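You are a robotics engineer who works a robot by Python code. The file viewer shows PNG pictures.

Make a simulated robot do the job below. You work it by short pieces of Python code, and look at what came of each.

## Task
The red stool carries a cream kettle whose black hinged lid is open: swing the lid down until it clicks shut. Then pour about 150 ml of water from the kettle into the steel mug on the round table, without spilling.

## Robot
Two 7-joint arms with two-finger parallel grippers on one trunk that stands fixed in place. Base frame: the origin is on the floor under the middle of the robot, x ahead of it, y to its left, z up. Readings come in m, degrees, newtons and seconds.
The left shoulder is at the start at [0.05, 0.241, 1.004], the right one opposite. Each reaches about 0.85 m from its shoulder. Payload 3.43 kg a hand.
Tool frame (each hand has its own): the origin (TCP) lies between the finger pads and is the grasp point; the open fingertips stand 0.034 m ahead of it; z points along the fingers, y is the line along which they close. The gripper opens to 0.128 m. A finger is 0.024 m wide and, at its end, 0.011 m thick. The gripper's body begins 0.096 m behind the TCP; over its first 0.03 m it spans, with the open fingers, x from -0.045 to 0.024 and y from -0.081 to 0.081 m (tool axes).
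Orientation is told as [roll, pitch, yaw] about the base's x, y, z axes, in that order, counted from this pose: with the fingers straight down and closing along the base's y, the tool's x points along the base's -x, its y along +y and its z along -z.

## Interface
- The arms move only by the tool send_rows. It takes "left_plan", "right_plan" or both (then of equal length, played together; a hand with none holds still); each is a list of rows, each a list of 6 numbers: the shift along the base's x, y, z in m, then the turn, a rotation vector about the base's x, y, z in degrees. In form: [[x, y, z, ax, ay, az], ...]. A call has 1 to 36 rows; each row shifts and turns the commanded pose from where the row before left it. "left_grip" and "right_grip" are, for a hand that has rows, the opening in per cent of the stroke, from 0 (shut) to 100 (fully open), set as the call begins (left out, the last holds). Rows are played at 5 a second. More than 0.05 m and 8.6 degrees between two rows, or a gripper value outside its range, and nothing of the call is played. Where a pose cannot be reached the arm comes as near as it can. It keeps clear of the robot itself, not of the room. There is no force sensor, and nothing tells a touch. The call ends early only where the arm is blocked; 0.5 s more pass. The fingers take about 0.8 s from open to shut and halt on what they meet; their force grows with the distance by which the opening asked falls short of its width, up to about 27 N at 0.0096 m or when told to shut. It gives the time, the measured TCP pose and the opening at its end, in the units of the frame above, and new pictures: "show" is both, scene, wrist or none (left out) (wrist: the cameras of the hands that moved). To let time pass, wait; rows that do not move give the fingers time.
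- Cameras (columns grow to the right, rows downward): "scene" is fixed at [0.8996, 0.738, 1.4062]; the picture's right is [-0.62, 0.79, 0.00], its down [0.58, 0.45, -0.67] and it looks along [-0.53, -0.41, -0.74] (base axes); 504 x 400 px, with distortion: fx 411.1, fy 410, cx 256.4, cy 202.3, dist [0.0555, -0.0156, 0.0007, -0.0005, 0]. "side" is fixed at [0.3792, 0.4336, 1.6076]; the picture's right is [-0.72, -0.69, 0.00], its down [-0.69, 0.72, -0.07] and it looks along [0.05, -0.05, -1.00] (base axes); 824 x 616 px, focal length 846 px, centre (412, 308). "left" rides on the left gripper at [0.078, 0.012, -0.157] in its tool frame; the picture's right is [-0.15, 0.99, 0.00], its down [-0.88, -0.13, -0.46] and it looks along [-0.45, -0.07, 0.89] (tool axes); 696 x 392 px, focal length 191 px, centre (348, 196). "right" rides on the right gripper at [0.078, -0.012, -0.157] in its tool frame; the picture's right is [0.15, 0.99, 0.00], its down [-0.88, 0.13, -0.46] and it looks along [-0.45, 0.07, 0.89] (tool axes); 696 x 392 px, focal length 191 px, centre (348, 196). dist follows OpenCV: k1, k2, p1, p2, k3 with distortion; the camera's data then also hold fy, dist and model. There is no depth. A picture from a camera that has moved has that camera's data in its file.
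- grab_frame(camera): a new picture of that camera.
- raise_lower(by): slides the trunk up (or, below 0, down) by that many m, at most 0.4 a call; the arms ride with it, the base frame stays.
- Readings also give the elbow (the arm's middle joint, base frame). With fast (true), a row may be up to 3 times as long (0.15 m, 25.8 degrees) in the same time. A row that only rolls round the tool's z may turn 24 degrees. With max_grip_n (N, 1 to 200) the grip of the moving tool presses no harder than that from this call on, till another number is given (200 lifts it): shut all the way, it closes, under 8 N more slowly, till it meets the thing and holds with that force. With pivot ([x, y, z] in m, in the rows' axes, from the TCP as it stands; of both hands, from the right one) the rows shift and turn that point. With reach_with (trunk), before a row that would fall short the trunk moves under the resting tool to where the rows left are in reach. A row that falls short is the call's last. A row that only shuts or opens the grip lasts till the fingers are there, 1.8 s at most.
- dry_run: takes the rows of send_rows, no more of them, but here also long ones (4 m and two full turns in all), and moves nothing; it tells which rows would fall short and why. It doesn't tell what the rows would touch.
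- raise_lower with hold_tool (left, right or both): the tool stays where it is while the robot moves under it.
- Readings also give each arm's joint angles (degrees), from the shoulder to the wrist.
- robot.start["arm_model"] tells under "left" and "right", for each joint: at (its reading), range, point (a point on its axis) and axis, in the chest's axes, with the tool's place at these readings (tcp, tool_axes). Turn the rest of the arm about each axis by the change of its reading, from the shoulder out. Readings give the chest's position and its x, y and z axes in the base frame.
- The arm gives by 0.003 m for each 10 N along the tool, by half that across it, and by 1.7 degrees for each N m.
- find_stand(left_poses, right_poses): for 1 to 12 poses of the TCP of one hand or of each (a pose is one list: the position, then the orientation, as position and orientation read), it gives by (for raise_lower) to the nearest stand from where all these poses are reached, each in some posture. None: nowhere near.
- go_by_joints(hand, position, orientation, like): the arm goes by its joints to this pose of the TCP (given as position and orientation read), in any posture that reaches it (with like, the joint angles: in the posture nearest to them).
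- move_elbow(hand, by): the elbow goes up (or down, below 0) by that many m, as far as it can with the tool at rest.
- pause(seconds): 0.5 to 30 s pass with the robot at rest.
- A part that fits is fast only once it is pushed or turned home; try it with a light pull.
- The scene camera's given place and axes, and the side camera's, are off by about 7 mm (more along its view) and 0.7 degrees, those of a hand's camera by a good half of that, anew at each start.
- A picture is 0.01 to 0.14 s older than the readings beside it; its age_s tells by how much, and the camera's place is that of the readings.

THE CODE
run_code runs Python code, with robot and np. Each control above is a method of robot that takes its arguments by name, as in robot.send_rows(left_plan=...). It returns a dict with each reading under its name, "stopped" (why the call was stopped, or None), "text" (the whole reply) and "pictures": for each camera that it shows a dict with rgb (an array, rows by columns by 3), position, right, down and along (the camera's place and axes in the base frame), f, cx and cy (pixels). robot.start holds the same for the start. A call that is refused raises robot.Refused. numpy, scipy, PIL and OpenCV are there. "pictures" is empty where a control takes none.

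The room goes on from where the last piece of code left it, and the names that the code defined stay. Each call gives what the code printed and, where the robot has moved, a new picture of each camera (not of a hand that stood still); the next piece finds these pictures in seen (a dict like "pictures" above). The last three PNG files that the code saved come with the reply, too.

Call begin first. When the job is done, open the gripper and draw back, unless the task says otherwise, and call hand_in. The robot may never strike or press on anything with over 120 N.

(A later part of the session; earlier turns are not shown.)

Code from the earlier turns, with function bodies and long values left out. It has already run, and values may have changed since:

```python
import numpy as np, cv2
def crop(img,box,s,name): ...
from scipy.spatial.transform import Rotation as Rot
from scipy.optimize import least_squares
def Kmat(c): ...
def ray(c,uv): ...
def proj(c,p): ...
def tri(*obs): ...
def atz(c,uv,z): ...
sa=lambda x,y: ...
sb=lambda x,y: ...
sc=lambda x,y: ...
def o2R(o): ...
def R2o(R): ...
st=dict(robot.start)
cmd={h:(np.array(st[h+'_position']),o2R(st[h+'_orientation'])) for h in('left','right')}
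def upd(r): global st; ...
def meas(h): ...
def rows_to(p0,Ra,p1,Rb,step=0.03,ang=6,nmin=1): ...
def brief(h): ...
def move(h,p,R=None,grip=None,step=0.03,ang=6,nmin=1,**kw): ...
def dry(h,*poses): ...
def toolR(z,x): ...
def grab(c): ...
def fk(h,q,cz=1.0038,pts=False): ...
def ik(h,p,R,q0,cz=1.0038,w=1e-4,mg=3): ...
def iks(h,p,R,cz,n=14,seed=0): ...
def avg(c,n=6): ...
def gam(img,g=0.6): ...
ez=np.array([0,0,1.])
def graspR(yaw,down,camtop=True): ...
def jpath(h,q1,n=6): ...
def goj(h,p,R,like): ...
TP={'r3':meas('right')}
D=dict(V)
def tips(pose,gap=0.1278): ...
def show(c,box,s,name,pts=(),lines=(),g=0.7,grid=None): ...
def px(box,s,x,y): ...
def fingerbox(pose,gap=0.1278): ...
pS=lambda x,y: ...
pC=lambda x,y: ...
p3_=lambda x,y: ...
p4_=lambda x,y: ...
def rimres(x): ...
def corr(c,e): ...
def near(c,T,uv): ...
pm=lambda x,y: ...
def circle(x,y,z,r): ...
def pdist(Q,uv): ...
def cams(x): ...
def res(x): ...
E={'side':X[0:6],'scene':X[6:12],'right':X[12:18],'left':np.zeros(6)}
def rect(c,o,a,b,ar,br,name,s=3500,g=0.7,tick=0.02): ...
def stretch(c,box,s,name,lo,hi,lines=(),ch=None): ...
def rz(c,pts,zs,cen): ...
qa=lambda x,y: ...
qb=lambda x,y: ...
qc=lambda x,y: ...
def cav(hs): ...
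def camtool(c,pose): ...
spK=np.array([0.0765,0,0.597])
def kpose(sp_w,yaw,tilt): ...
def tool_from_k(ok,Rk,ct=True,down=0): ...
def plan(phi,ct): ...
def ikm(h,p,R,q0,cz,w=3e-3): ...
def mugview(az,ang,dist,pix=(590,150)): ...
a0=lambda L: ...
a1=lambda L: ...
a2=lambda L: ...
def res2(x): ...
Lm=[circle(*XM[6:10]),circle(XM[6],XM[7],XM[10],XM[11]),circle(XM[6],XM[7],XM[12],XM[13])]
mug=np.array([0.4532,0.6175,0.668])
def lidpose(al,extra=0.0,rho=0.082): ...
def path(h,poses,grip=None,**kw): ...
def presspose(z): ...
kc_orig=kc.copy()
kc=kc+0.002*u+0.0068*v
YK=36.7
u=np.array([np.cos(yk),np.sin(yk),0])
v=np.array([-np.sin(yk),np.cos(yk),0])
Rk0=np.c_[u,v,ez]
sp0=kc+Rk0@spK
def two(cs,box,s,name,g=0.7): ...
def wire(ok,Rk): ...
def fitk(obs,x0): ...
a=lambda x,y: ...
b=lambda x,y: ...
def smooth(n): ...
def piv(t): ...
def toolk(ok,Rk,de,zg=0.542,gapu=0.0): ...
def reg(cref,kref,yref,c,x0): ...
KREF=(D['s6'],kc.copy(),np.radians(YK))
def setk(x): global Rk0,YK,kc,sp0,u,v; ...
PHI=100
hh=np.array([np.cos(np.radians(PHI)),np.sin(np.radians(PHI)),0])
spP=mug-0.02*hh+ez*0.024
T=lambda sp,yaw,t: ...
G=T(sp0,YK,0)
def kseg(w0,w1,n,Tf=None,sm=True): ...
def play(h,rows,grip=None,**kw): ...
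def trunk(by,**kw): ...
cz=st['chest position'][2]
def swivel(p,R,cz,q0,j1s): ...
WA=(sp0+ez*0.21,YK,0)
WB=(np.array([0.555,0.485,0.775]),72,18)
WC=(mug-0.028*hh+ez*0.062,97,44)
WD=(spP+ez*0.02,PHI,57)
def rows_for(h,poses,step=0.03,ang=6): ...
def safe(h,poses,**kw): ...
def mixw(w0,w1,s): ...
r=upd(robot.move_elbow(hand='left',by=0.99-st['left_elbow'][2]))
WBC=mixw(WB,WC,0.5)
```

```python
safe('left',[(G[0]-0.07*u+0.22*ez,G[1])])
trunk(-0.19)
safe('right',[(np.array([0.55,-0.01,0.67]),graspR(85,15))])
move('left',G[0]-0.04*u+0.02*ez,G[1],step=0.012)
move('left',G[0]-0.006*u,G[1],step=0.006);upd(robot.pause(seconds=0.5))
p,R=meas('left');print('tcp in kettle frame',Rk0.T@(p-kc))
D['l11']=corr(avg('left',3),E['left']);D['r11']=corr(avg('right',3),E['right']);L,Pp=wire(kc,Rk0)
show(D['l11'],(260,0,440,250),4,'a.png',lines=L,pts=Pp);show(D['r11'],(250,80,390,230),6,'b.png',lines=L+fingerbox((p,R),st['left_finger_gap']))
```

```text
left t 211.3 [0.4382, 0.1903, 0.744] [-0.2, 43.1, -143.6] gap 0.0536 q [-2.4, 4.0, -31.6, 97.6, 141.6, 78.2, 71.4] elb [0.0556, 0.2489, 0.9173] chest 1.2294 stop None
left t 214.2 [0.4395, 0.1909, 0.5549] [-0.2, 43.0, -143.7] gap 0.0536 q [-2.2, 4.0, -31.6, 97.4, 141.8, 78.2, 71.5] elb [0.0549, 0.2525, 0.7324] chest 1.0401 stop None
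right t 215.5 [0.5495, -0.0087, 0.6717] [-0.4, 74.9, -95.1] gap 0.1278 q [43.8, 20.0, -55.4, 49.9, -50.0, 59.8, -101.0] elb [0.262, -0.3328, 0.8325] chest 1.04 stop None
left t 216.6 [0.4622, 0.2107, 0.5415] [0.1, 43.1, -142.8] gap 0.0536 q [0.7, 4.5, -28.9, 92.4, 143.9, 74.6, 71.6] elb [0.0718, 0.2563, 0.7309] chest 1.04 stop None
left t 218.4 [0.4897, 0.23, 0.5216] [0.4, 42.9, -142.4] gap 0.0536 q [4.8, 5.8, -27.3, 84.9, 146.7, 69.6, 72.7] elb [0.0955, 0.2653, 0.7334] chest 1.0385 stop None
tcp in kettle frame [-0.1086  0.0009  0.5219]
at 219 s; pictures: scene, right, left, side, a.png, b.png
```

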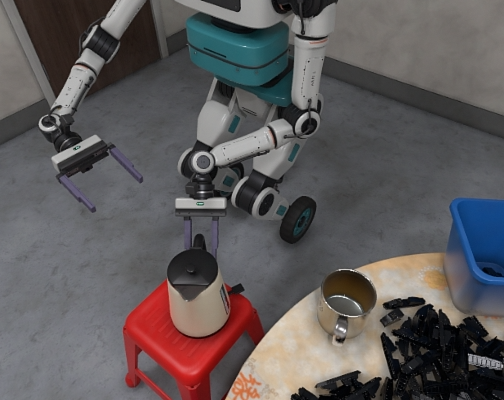

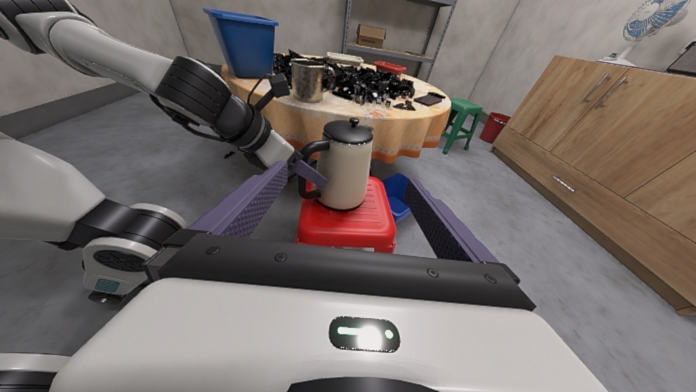

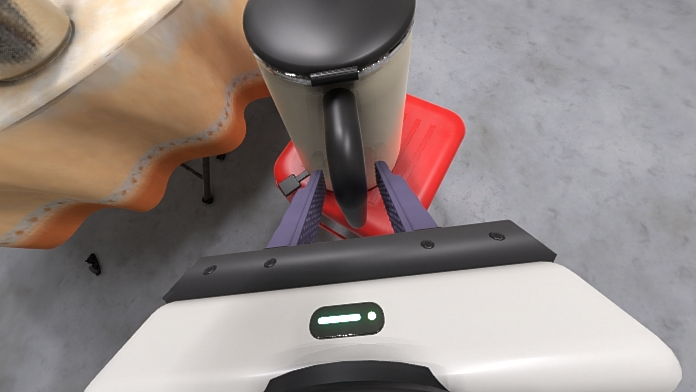

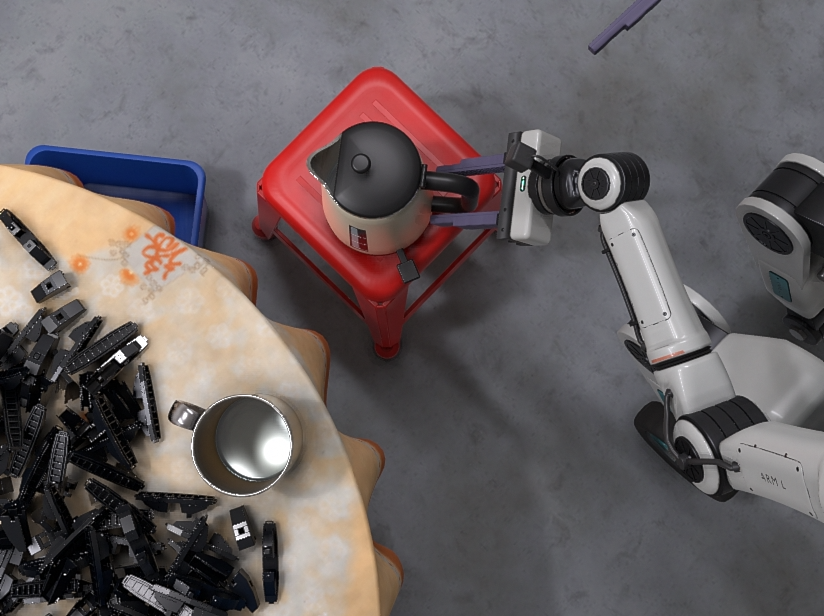

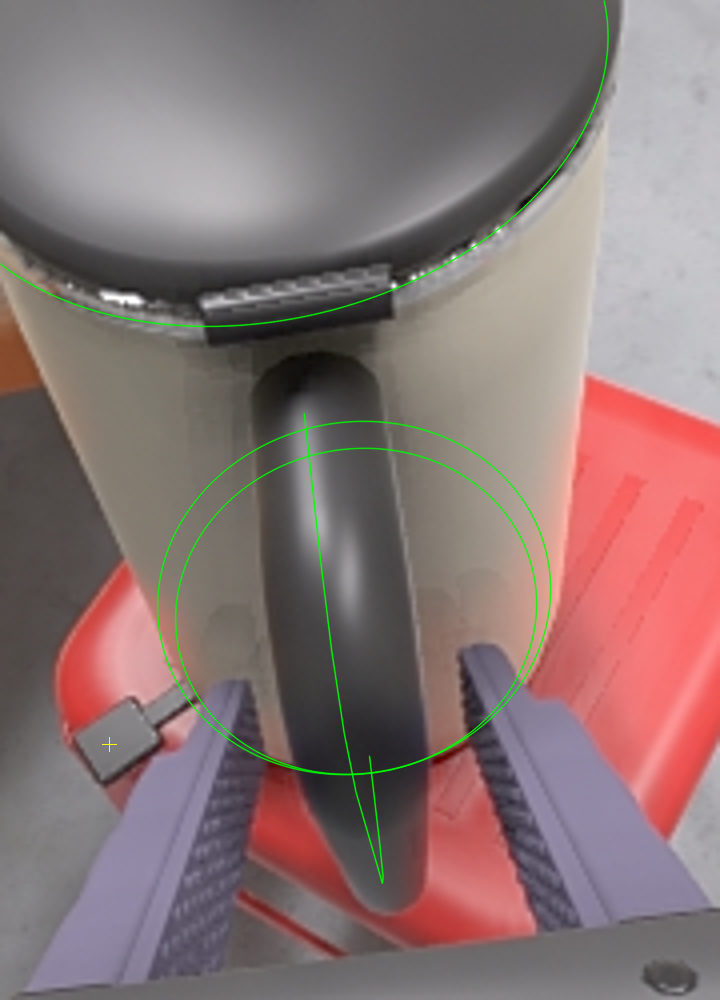

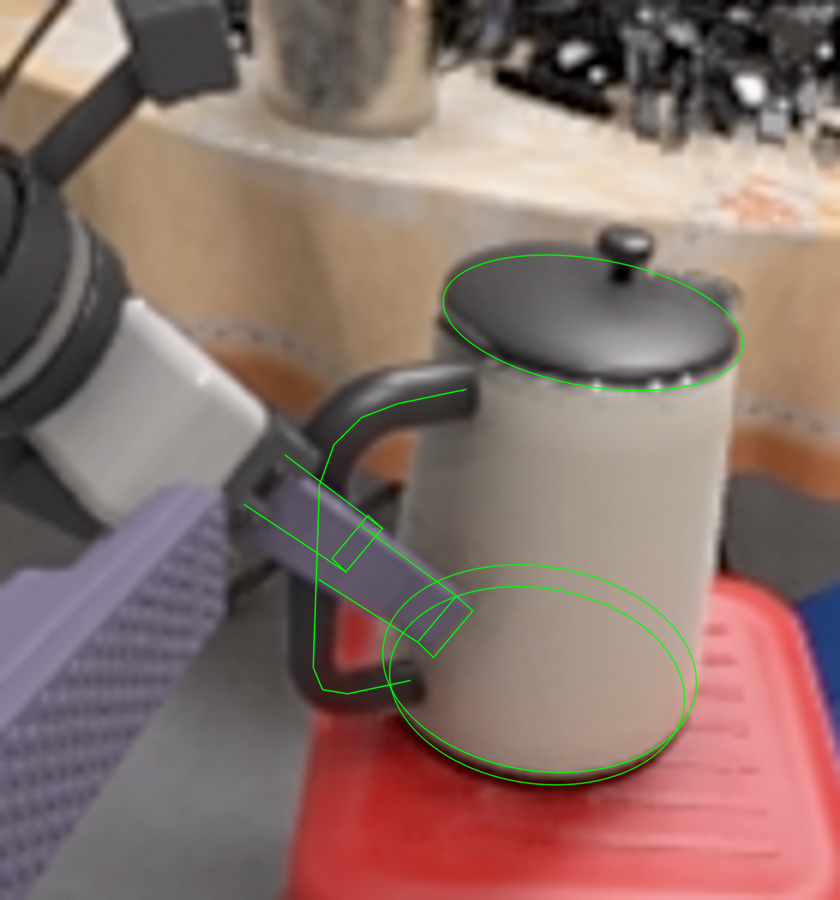

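```python
p,R=cmd['left'];move('left',p-0.0012*v,R,grip=23,nmin=4)
xs=reg(*KREF,corr(avg('side',2),E['side']),[kc[0],kc[1],np.radians(YK)]);print(xs)
for k in range(7):
    play('left',[list(np.r_[0.0008*u,0,0,0])]*2);p,R=meas('left')
    x=reg(*KREF,corr(avg('side',2),E['side']),xs);d=(x[:2]-xs[:2])@u[:2]
    print(k,Rk0.T@(p-kc),'kettle moved',round(d*1000,2),st['left_finger_gap'])
    if d>0.0005:break
D['l12']=corr(avg('left',3),E['left']);show(D['l12'],(260,40,440,250),5,'a.png')
```

```text
left t 220.3 [0.4914, 0.2284, 0.5199] [0.4, 42.9, -142.4] gap 0.0297 q [4.9, 5.6, -27.3, 84.5, 146.6, 69.4, 72.8] elb [0.0944, 0.2626, 0.7297] chest 1.0385 stop None
[0.5773 0.2943 0.6436]
0 [-0.1066 -0.0018  0.5211] kettle moved -0.0 0.0297
1 [-0.105  -0.0017  0.52  ] kettle moved 0.0 0.0297
2 [-0.1048 -0.002   0.5212] kettle moved -0.0 0.0297
3 [-0.1032 -0.0013  0.5218] kettle moved 0.0 0.0297
4 [-0.1003 -0.0015  0.5201] kettle moved -0.0 0.0297
5 [-0.0998  0.0006  0.5207] kettle moved 0.0 0.0297
6 [-0.0992  0.0006  0.5206] kettle moved 0.03 0.0295
at 224 s; pictures: scene, left, side, a.png
```

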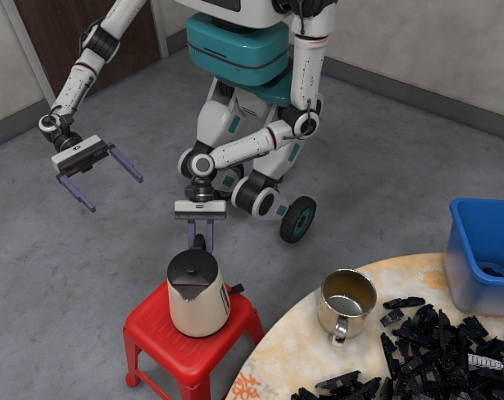

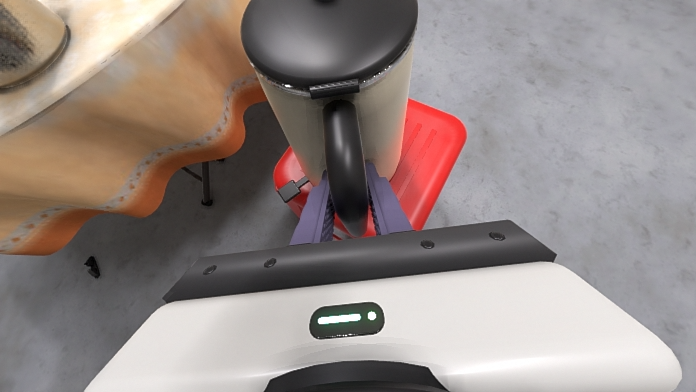

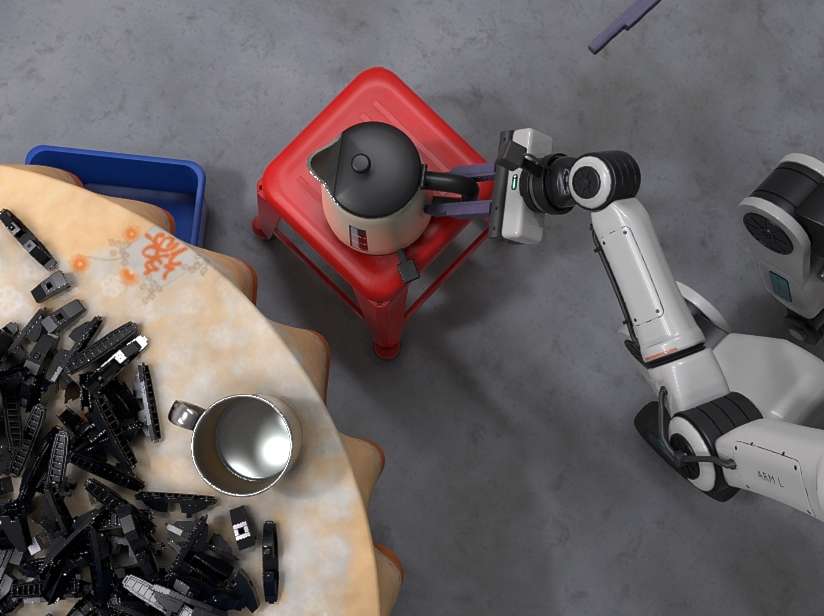

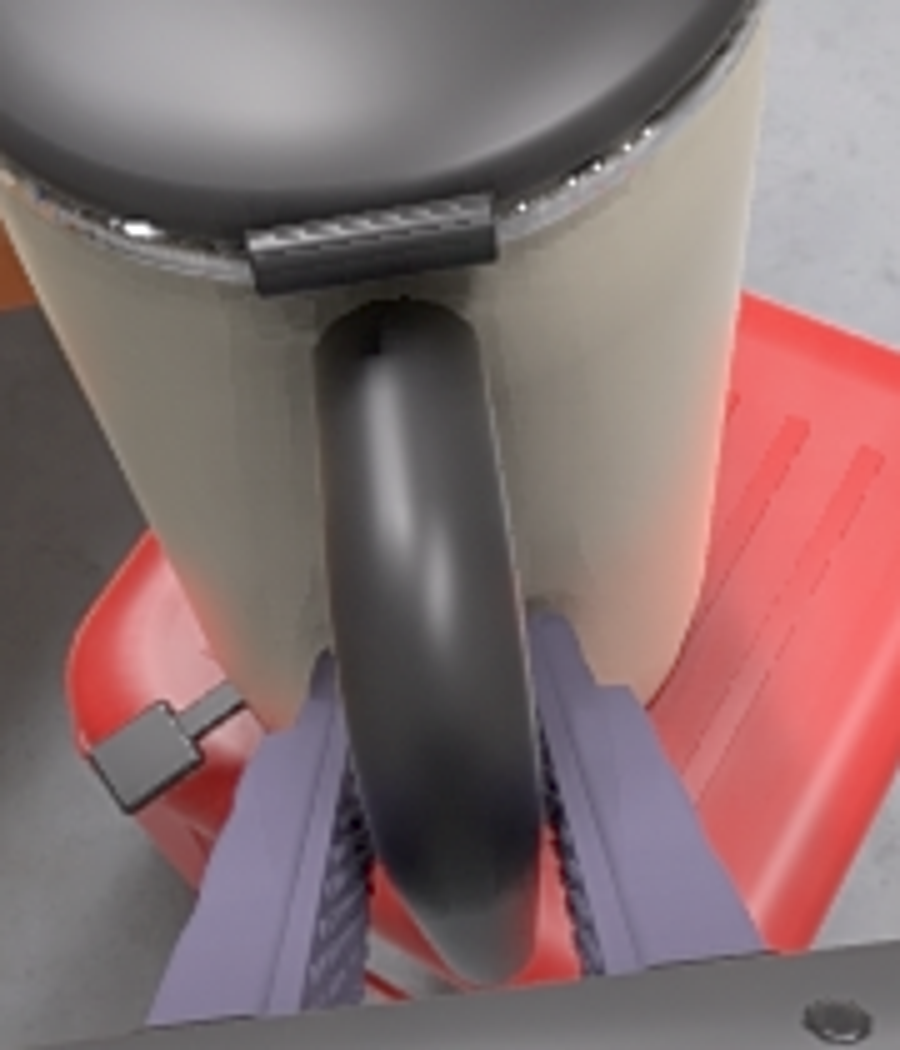

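```python
play('left',[list(np.r_[0.0005*u,0,0,0])]*2)
play('left',[[0]*6]*4,grip=0,max_grip_n=200);upd(robot.pause(seconds=0.5));brief('left')
TP['grasp2']=meas('left');CMDG2=cmd['left'];CZG=st['chest position'][2]
xg=reg(*KREF,corr(avg('side',2),E['side']),xs);print(xg,xs)
D['h0']=corr(avg('left',4),E['left']);LS=[D['h0']];RS=[corr(avg('right',2),E['right'])]
for k in range(3):
    play('left',[[0,0,0.0015,0,0,0]]*7);upd(robot.pause(seconds=0.7));p,R=meas('left')
    print(k,(p-cmd['left'][0])*1000,Rk0.T@Rot.from_matrix(R@cmd['left'][1].T).as_rotvec(degrees=True),st['left_finger_gap'])
    LS.append(corr(avg('left',3),E['left']));RS.append(corr(avg('right',2),E['right']))
two(LS,(265,30,425,240),2.3,'a.png');two(RS,(285,90,385,225),3.6,'b.png')
```

```text
left t 226.6 [0.5008, 0.235, 0.5207] [0.5, 42.8, -142.8] gap 0.0239 q [6.1, 6.0, -26.4, 83.4, 148.0, 68.5, 71.6] elb [0.105, 0.2647, 0.7356] chest 1.0385 stop None
[0.5786 0.2958 0.6405] [0.5773 0.2943 0.6436]
0 [ 0.2507 -0.3463 -5.9684] [-0.2296  1.9992  0.1826] 0.0239
1 [-1.5493 -0.4463 -3.0684] [-0.3673  0.2991 -0.0567] 0.0239
2 [-1.2493 -1.2463  0.0316] [-0.2932  0.0988  0.2108] 0.0239
at 235 s; pictures: scene, left, side, a.png, b.png
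```

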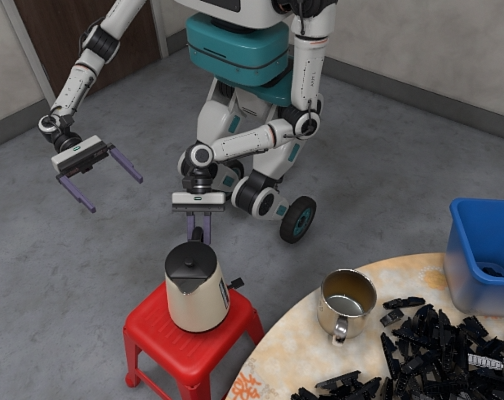

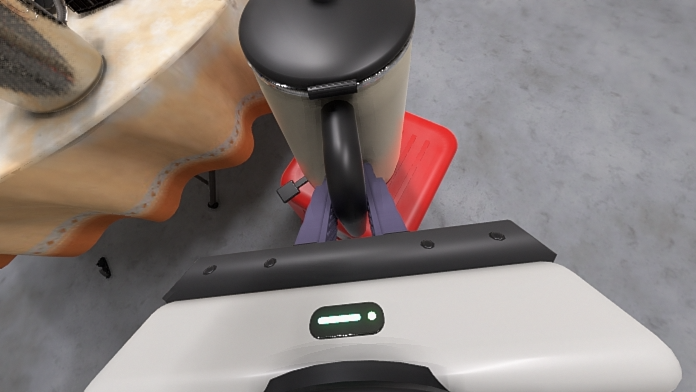

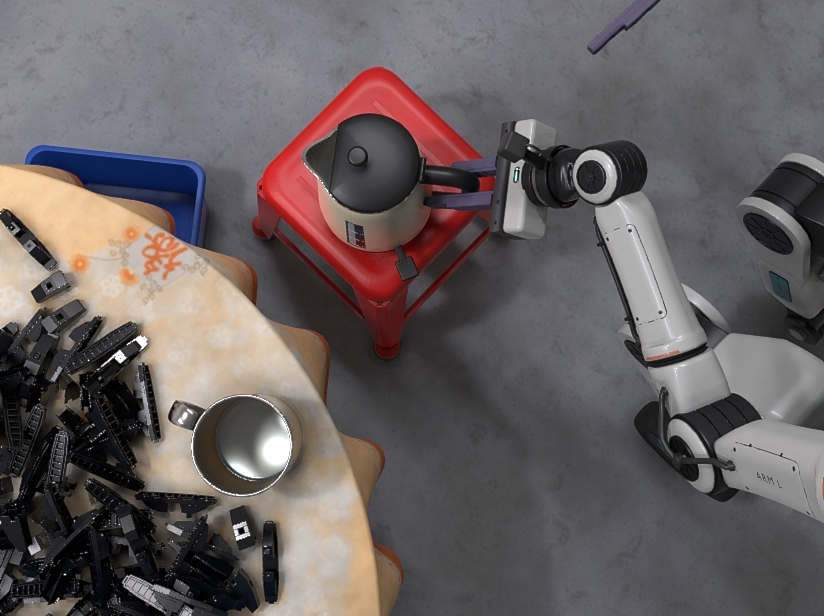

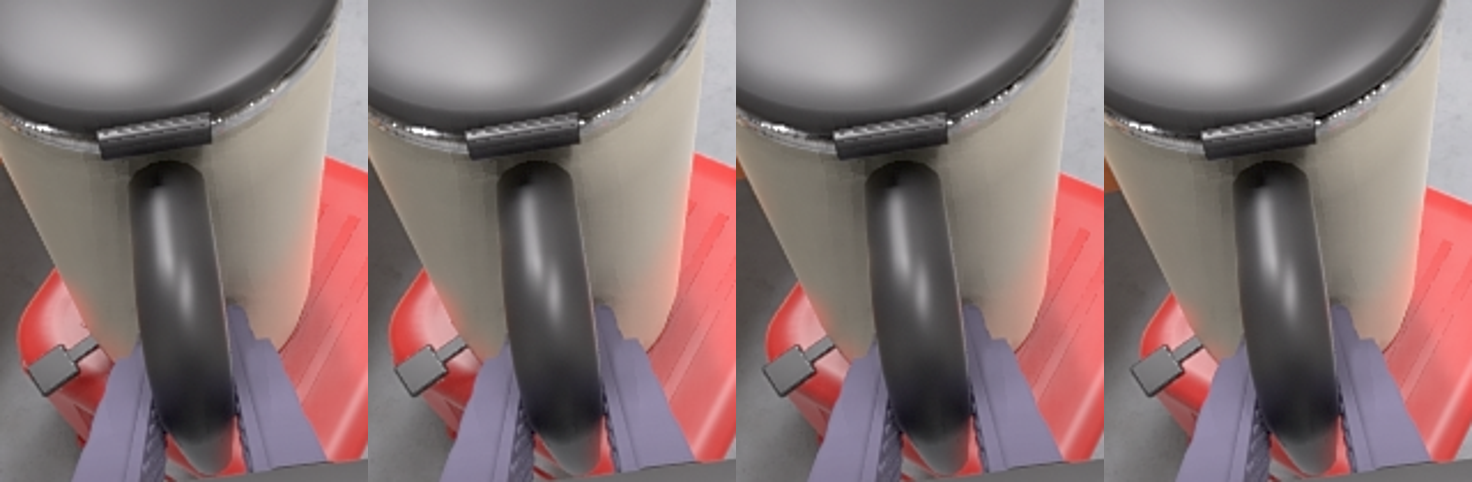

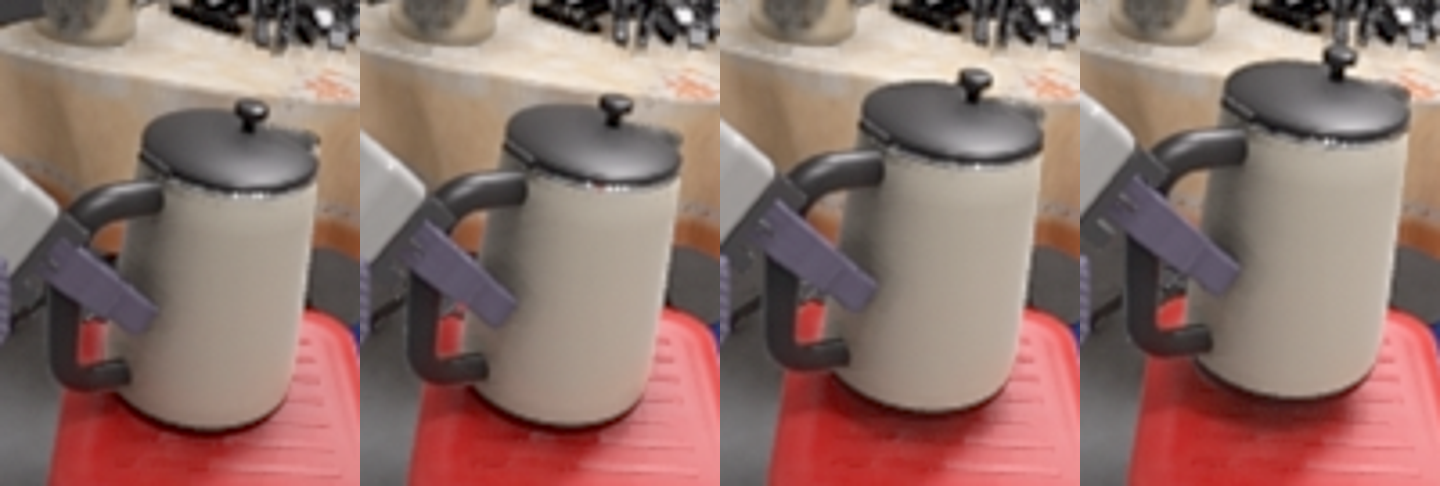

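```python
setk(xg);pg,Rg=TP['grasp2'];gp=Rk0.T@(pg-kc);gR=Rk0.T@Rg
def T(sp,yaw,t):
    ok,Rk=kpose(sp,yaw,t);return ok+Rk@gp,Rk@gR
def know():
    p,R=meas('left');Rk=R@gR.T;ok=p-Rk@gp;return ok,Rk
def kstate():
    ok,Rk=know();e=Rot.from_matrix(Rk).as_euler('ZYX',degrees=True)
    return ok+Rk@spK,np.degrees(np.arccos(Rk[2,2])),np.degrees(np.arctan2(Rk[1,2],Rk[0,2])),np.degrees(np.arcsin(Rk[2,1]))
def slip(c):
    out=[]
    for (x0,y0,x1,y1) in((303,76,365,104),):
        a=cv2.cvtColor(D['h0']['rgb'],cv2.COLOR_RGB2GRAY).astype(np.float32);b=cv2.cvtColor(c['rgb'],cv2.COLOR_RGB2GRAY).astype(np.float32)
        a=np.log(a+20);b=np.log(b+20)
        r=cv2.matchTemplate(b[y0-15:y1+15,x0-15:x1+15],a[y0:y1,x0:x1],cv2.TM_CCOEFF_NORMED);j,i=np.unravel_index(r.argmax(),r.shape)
        f=lambda m,c_,p:(m-p)/(2*(m-2*c_+p))
        out+=[i-15+f(*r[j,i-1:i+2]),j-15+f(*r[j-1:j+2,i]),r.max()]
    return np.round(out,2)
CM=cmd['left']
r=upd(robot.raise_lower(by=0.18));brief('left');cmd['right']=meas('right');cmd['left']=meas('left')
print(slip(grab('left')),kstate())
WA=(sp0+ez*0.21,YK,0)
safe('left',[T(*WA)]);safe('left',kseg(WA,WB,24));print(slip(grab('left')),kstate())
safe('left',kseg(WB,WBC,14));print(slip(grab('left')),kstate())
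```

```text
left t 237.5 [0.5005, 0.2351, 0.7318] [0.3, 42.9, -142.8] gap 0.0239 q [6.2, 7.1, -26.7, 90.3, 149.8, 74.2, 68.3] elb [0.1017, 0.2695, 0.9114] chest 1.2177 stop None
[0.09 0.04 0.98] (array([0.6394, 0.3417, 0.8084]), np.float64(0.17748111137188108), np.float64(-87.02599170716228), np.float64(0.14737874854265587))
left t 238.0 [0.5008, 0.235, 0.7307] [0.3, 42.9, -142.8] gap 0.0239 q [6.3, 7.0, -26.7, 90.0, 149.8, 74.0, 68.5] elb [0.1017, 0.2695, 0.9114] chest 1.2178 stop None
left t 243.6 [0.4985, 0.3035, 0.7578] [0.2, 25.0, -107.7] gap 0.0239 q [18.9, -7.3, 2.6, 82.4, 148.6, 91.7, 68.0] elb [0.1705, 0.2032, 0.9353] chest 1.2192 stop None
[0.03 0.32 0.83] (array([0.5553, 0.485 , 0.7769]), np.float64(17.801708409045677), np.float64(71.57999121159035), np.float64(0.11873588576348494))
left t 246.9 [0.4911, 0.3495, 0.7772] [-0.1, 11.8, -95.2] gap 0.0239 q [28.4, -10.9, 24.9, 81.7, 148.2, 97.6, 59.8] elb [0.2123, 0.1937, 0.9582] chest 1.2187 stop None
[ 3.43 13.01  0.61] (array([0.5069, 0.5384, 0.7524]), np.float64(31.004380654424306), np.float64(83.94532495828169), np.float64(0.32928036321015547))
at 247 s; pictures: scene, right, left, side
```

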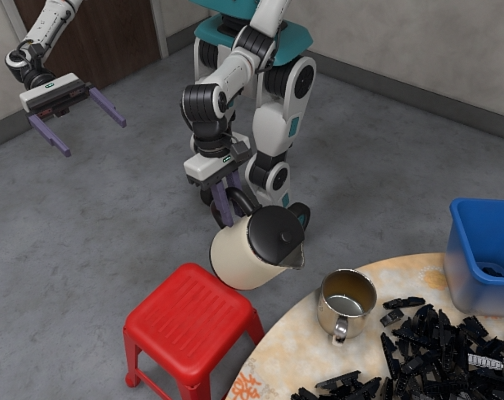

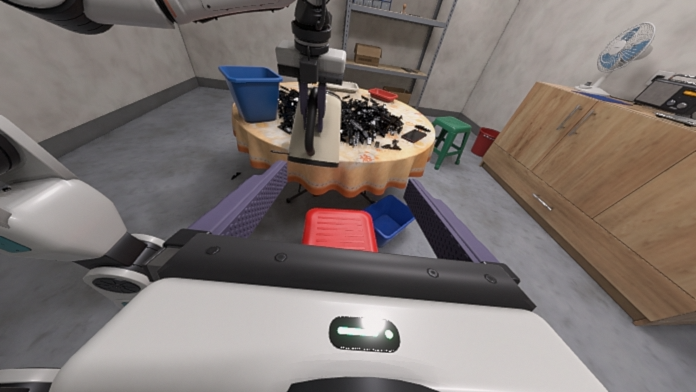

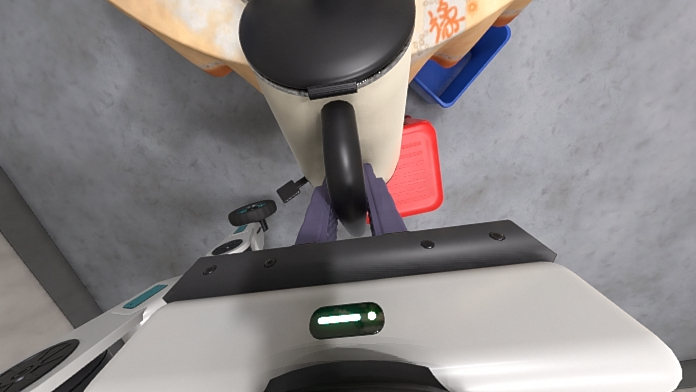

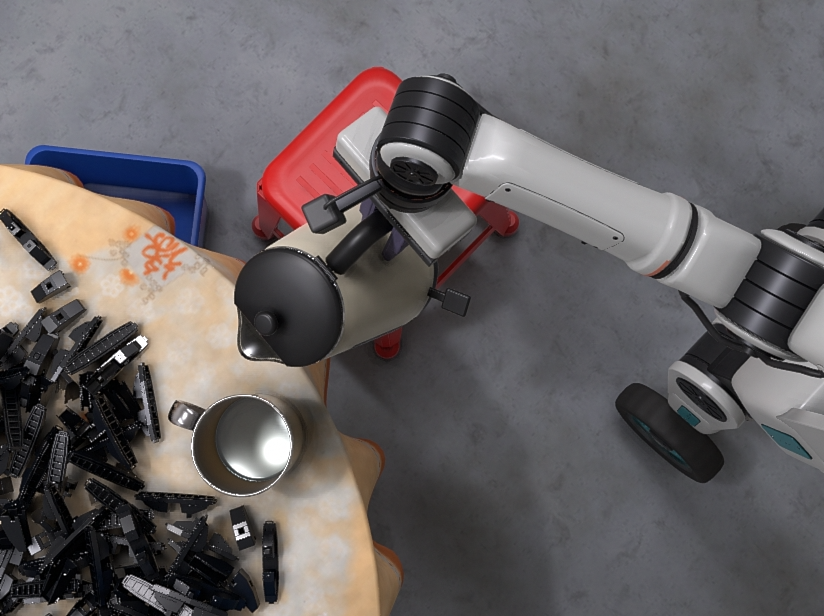

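```python
l1=avg('left',2)
safe('left',kseg(WBC,WC,14));print(kstate());l2=avg('left',2)
safe('left',kseg(WC,WD,16));upd(robot.pause(seconds=1));print(kstate());l3=avg('left',2)
two([D['h0'],l1,l2,l3],(270,60,390,240),3,'a.png',g=0.55)
D['pc']=corr(avg('scene',6),E['scene']);L,Pp=wire(*know())
show(D['pc'],(225,180,395,350),6,'b.png',lines=L+Lm[:1],pts=Pp+[np.r_[kstate()[0][:2],0.668]])
```

```text
left t 249.9 [0.483, 0.4131, 0.7977] [0.1, -0.9, -82.4] gap 0.0239 q [42.4, -9.0, 50.9, 77.5, 143.6, 100.1, 51.2] elb [0.2679, 0.2073, 0.9991] chest 1.2196 stop None
(array([0.4581, 0.5908, 0.7318]), np.float64(43.701482648455354), np.float64(97.17520368339832), np.float64(0.053817865997707756))
left t 253.9 [0.4866, 0.4418, 0.8188] [-0.1, -14.0, -79.8] gap 0.0239 q [58.8, -3.4, 75.0, 68.9, 132.2, 100.4, 39.6] elb [0.3162, 0.2415, 1.0626] chest 1.2172 stop None
(array([0.4566, 0.5987, 0.7137]), np.float64(56.90363229808849), np.float64(99.68692225113776), np.float64(0.2592075779612041))
at 255 s; pictures: scene, left, side, a.png, b.png
```

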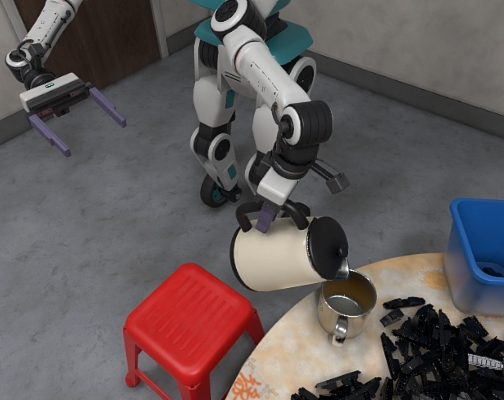

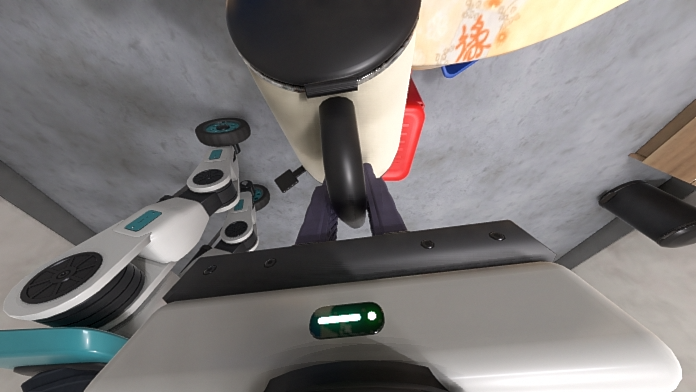

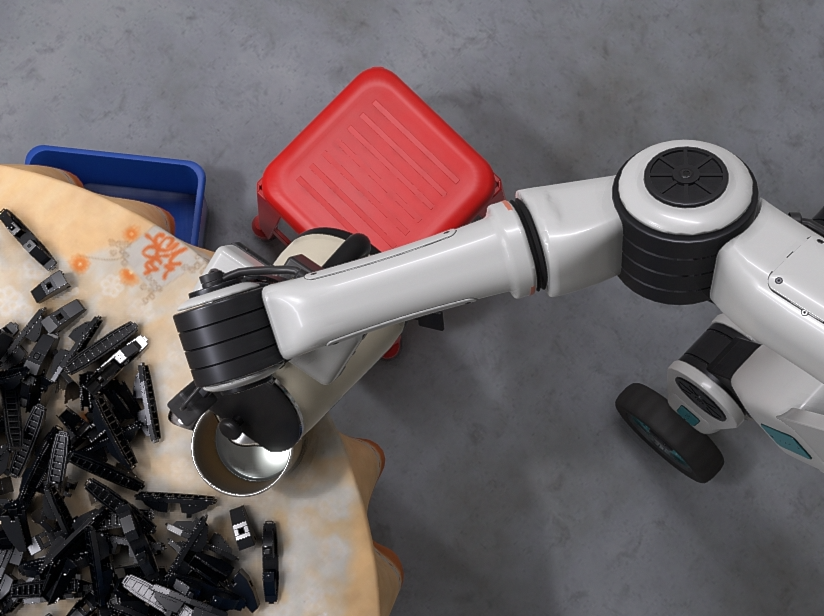

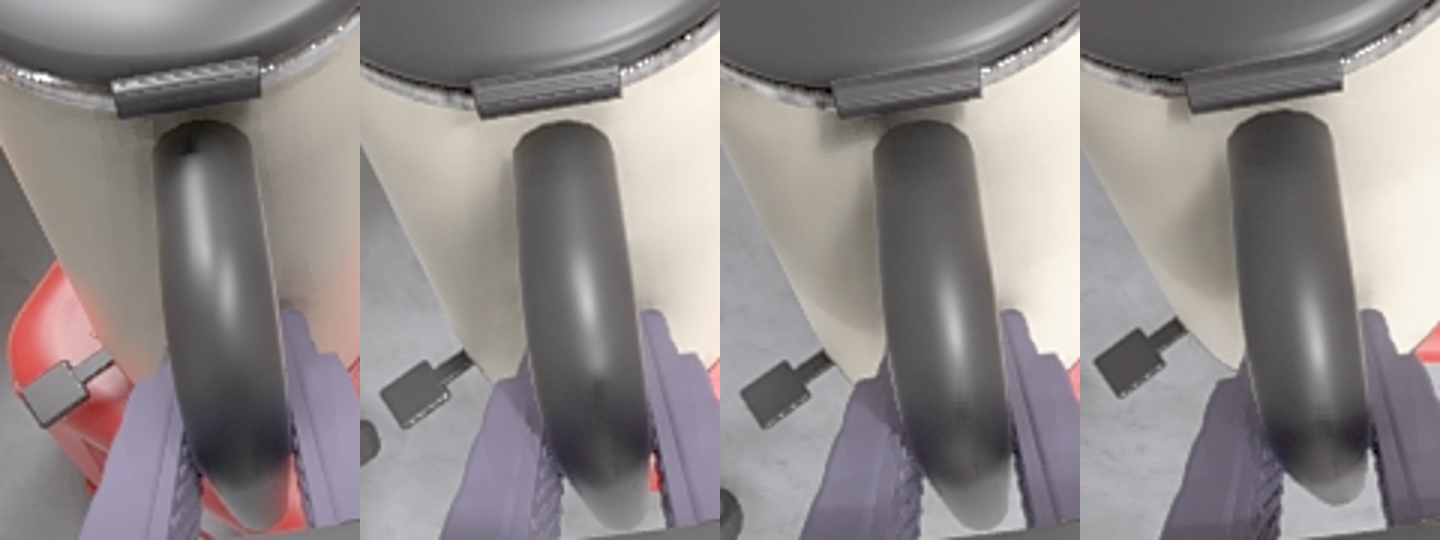

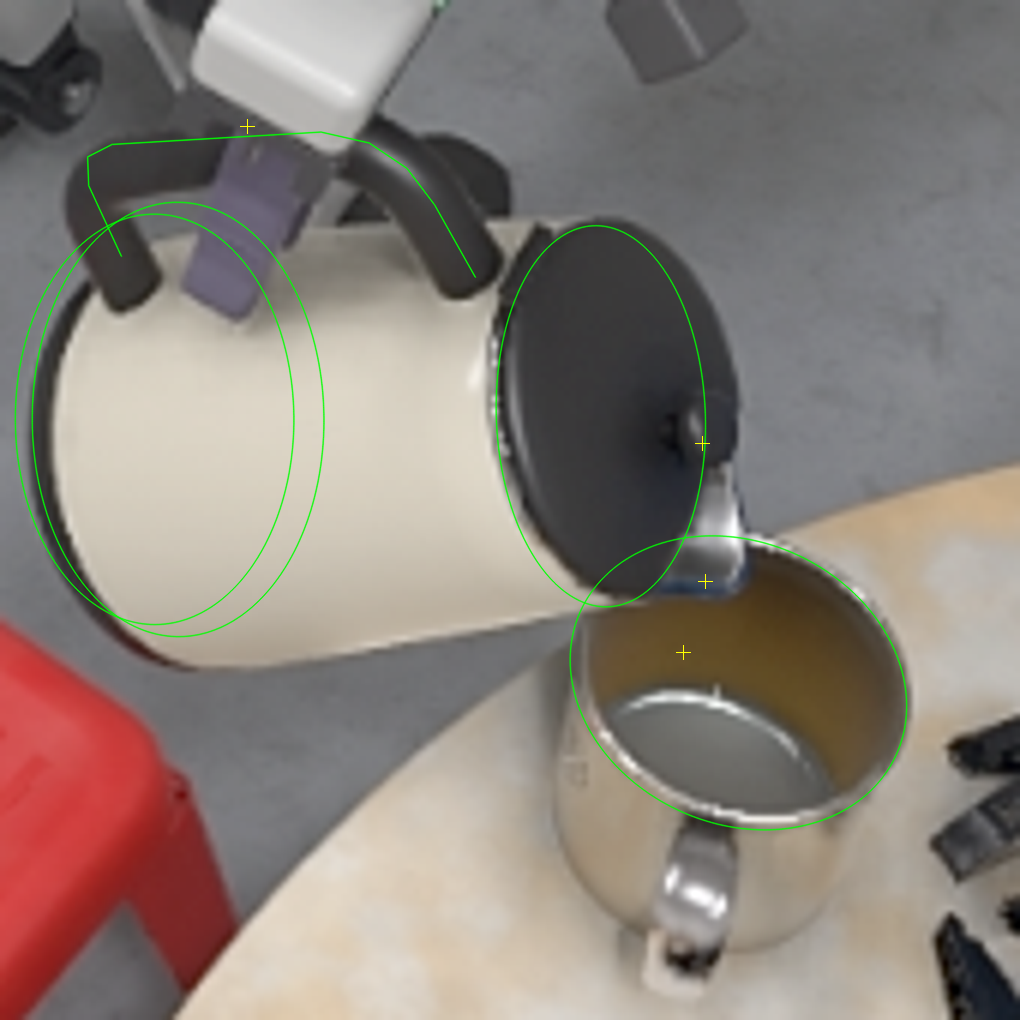

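```python
l4=avg('left',3);p,R=meas('left')
show(D['h0'],(265,60,385,245),5.5,'a.png',g=0.55);show(l4,(265,60,385,245),5.5,'b.png',g=0.55)
```

```text
at 255 s; pictures: a.png, b.png
```

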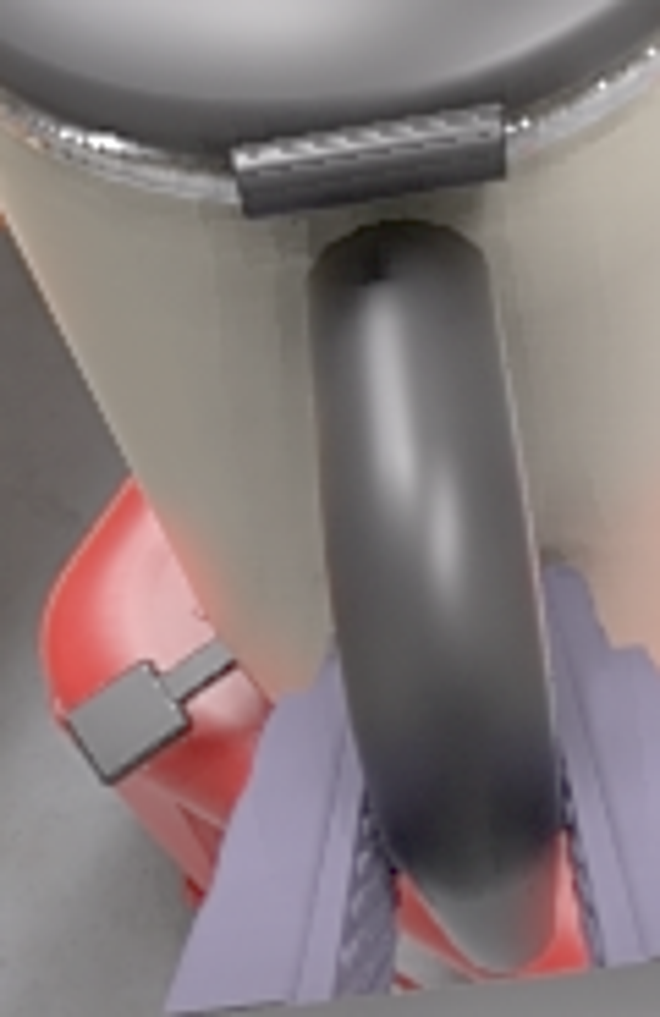

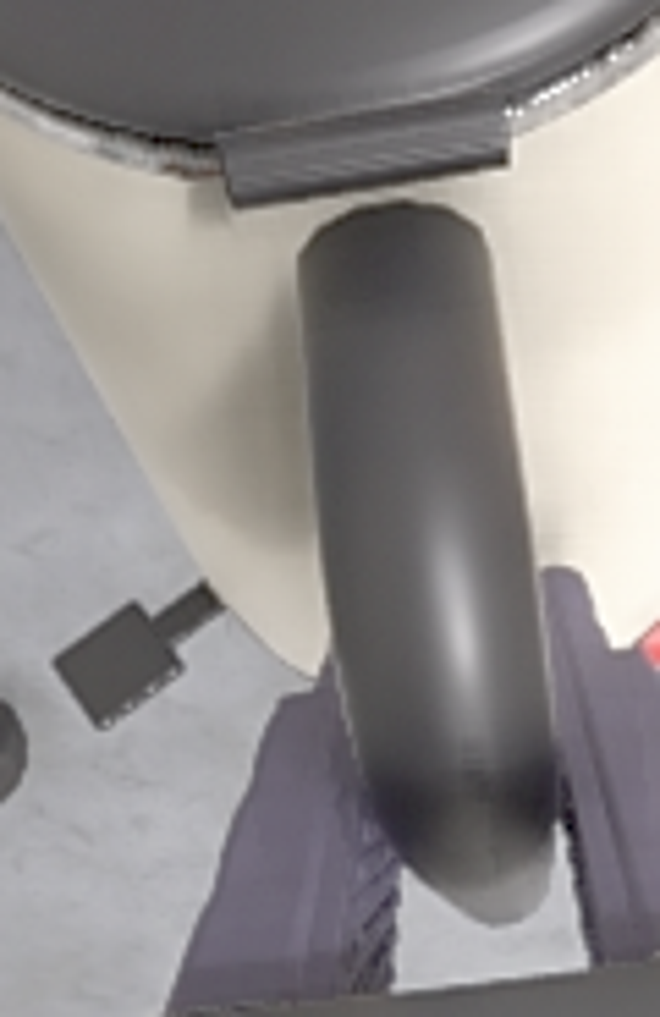

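```python
f5=lambda x,y:px((265,60),5.5,x,y)
ref=[f5(128,720),f5(246,218),f5(507,178),f5(400,220)];now=[f5(118,664),f5(232,209),f5(512,166),f5(405,201)]
c0=D['h0'];c1=corr(l4,E['left'])
def inK(c,uv,z):  # point in kettle frame at height z, from the grasp picture
    return Rk0.T@(atz(c,uv,z)-kc)
PK=[inK(c0,ref[0],0.4257),inK(c0,ref[1],0.595),inK(c0,ref[2],0.595),inK(c0,ref[3],0.589)];print(np.array(PK))
ok,Rk=know()
def f(x):
    Ry=Rot.from_euler('y',x[0],degrees=True).as_matrix();pv=np.array([x[1],0,x[2]])
    return np.concatenate([proj(c1,ok+Rk@(pv+Ry@(w-pv)))[0]-uv for w,uv in zip(PK,now)]+[[(x[1]+0.123)/0.01]])
s=least_squares(f,[-6,-0.122,0.55],x_scale=[1,.01,.01]);print(s.x,s.fun.round(2))
Ry=Rot.from_euler('y',s.x[0],degrees=True).as_matrix();pv=np.array([s.x[1],0,s.x[2]]);ok2=ok+Rk@(pv-Ry@pv);Rk2=Rk@Ry
L,Pp=wire(ok2,Rk2);show(D['pc'],(225,180,395,350),6,'b.png',lines=L+Lm[:1],pts=Pp+[ok+Rk@pv])
```

```text
[[-0.0537  0.0948  0.4257]
 [-0.059   0.0144  0.595 ]
 [-0.0593 -0.0146  0.595 ]
 [-0.057  -0.0022  0.589 ]]
[-5.3453 -0.0997  0.5938] [-1.26  1.   -3.69  0.17 -5.73  0.3  -6.15  1.01  2.33]
at 255 s; pictures: b.png
```

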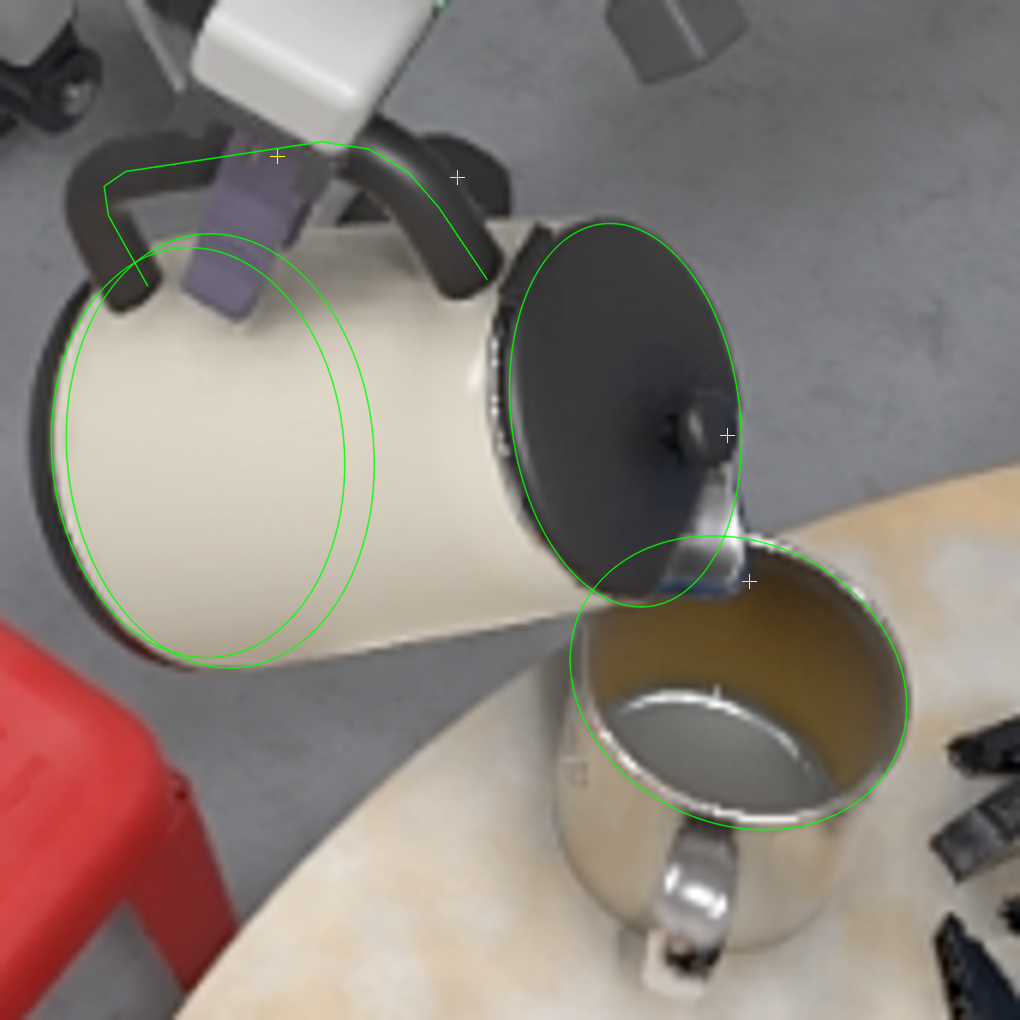

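```python
def slipfit(now,PKs=None):
    def f(x):
        Ry=Rot.from_euler('yxz',[x[0],x[3],x[4]],degrees=True).as_matrix();pv=np.array([x[1],0,x[2]])
        return np.concatenate([proj(c0,kc+Rk0@(pv+Ry@(w-pv)))[0]-uv for w,uv in zip(PKs or PK,now)]+[[(x[1]+0.123)/0.01,x[3]/1,x[4]/1]])
    s=least_squares(f,[-6,-0.122,0.55,0,0],x_scale=[1,.01,.01,1,1]);print(s.x,s.fun.round(2));return s.x
sx=slipfit(now)
Ry=Rot.from_euler('y',sx[0],degrees=True).as_matrix();pv=np.array([sx[1],0,sx[2]]);ok2=ok+Rk@(pv-Ry@pv);Rk2=Rk@Ry
L,Pp=wire(ok2,Rk2);show(D['pc'],(225,180,395,350),6,'b.png',lines=L+Lm[:1],pts=Pp+[ok+Rk@pv])
for c,(p_,R_) in((c0,TP['grasp2']),(c1,meas('left'))):print(camtool(c,(p_,R_)))
```

```text
[-5.9109 -0.1239  0.5528 -0.0476 -0.3845] [-0.07 -0.07  0.49 -0.38  0.36 -0.08 -1.14  0.55 -0.09 -0.05 -0.38]
(array([ 0.077 ,  0.0055, -0.1579]), array([[-0.1481, -0.8799, -0.4515],
       [ 0.9889, -0.1379, -0.0556],
       [-0.0133, -0.4547,  0.8905]]))
(array([ 0.0776,  0.0083, -0.1573]), array([[-0.1516, -0.8811, -0.448 ],
       [ 0.9884, -0.1411, -0.0569],
       [-0.0131, -0.4515,  0.8922]]))
at 255 s; pictures: b.png
```

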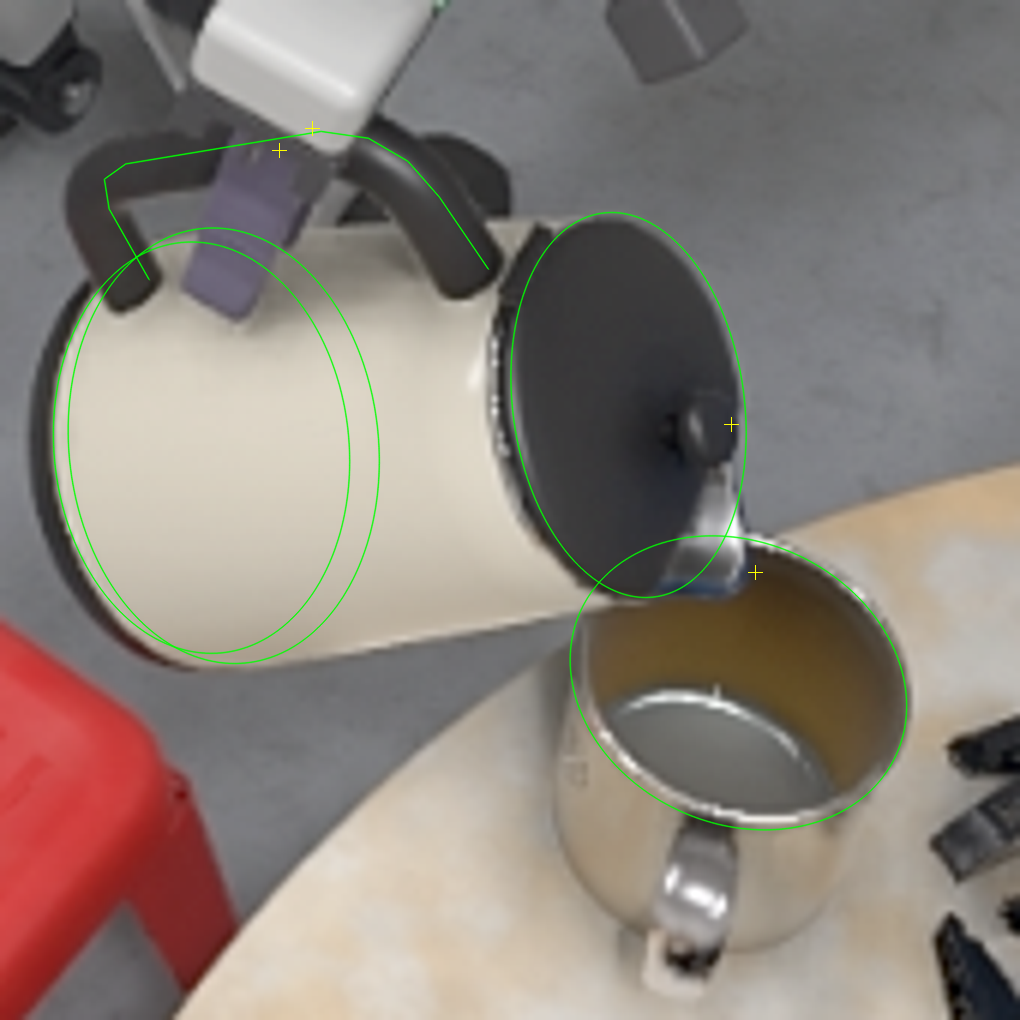

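```python
r=upd(robot.move_elbow(hand='left',by=1.045-st['left_elbow'][2]));brief('left')
WC2=(WC[0]+0.005*ez-0.01*hh,WC[1],WC[2])
safe('left',kseg(WD,WC2,16))
r=upd(robot.move_elbow(hand='left',by=0.985-st['left_elbow'][2]));brief('left')
safe('left',kseg(WC2,WBC,16));l1=avg('left',2)
safe('left',kseg(WBC,WB,16));l2=avg('left',2)
WA2=(kc_orig-0.01*u+Rk0@spK+ez*0.21,YK,0)
safe('left',kseg(WB,WA2,24));l3=avg('left',2)
two([D['h0'],l1,l2,l3],(270,60,390,240),3,'a.png',g=0.55)
```

```text
left t 255.8 [0.4868, 0.4416, 0.8187] [-0.2, -14.1, -79.8] gap 0.0239 q [55.0, -2.1, 69.0, 68.6, 138.7, 103.1, 42.6] elb [0.3101, 0.2468, 1.0481] chest 1.2186 stop None
left t 259.2 [0.4837, 0.4028, 0.8035] [0.0, -1.4, -82.6] gap 0.0238 q [50.2, -15.2, 63.6, 78.8, 131.0, 94.7, 44.5] elb [0.288, 0.1767, 1.0325] chest 1.2191 stop None
left t 260.2 [0.4839, 0.4031, 0.8035] [0.0, -1.4, -82.5] gap 0.0238 q [38.5, -6.5, 43.1, 78.7, 150.8, 104.3, 56.2] elb [0.2556, 0.2209, 0.9857] chest 1.2182 stop None
left t 264.0 [0.4913, 0.3497, 0.7792] [0.0, 11.9, -95.0] gap 0.0238 q [31.1, -16.1, 32.5, 82.1, 141.0, 94.3, 54.8] elb [0.2203, 0.166, 0.9702] chest 1.2183 stop None
left t 268.5 [0.5003, 0.3055, 0.7587] [0.1, 24.7, -107.5] gap 0.0238 q [20.0, -12.9, 9.7, 82.0, 142.2, 88.7, 63.0] elb [0.1704, 0.1733, 0.9395] chest 1.2183 stop None
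left t 274.6 [0.5119, 0.2403, 0.7293] [0.3, 42.9, -143.0] gap 0.0238 q [5.1, 0.5, -18.2, 87.9, 145.6, 68.9, 61.2] elb [0.0975, 0.238, 0.9156] chest 1.218 stop None
at 275 s; pictures: scene, left, side, a.png
```

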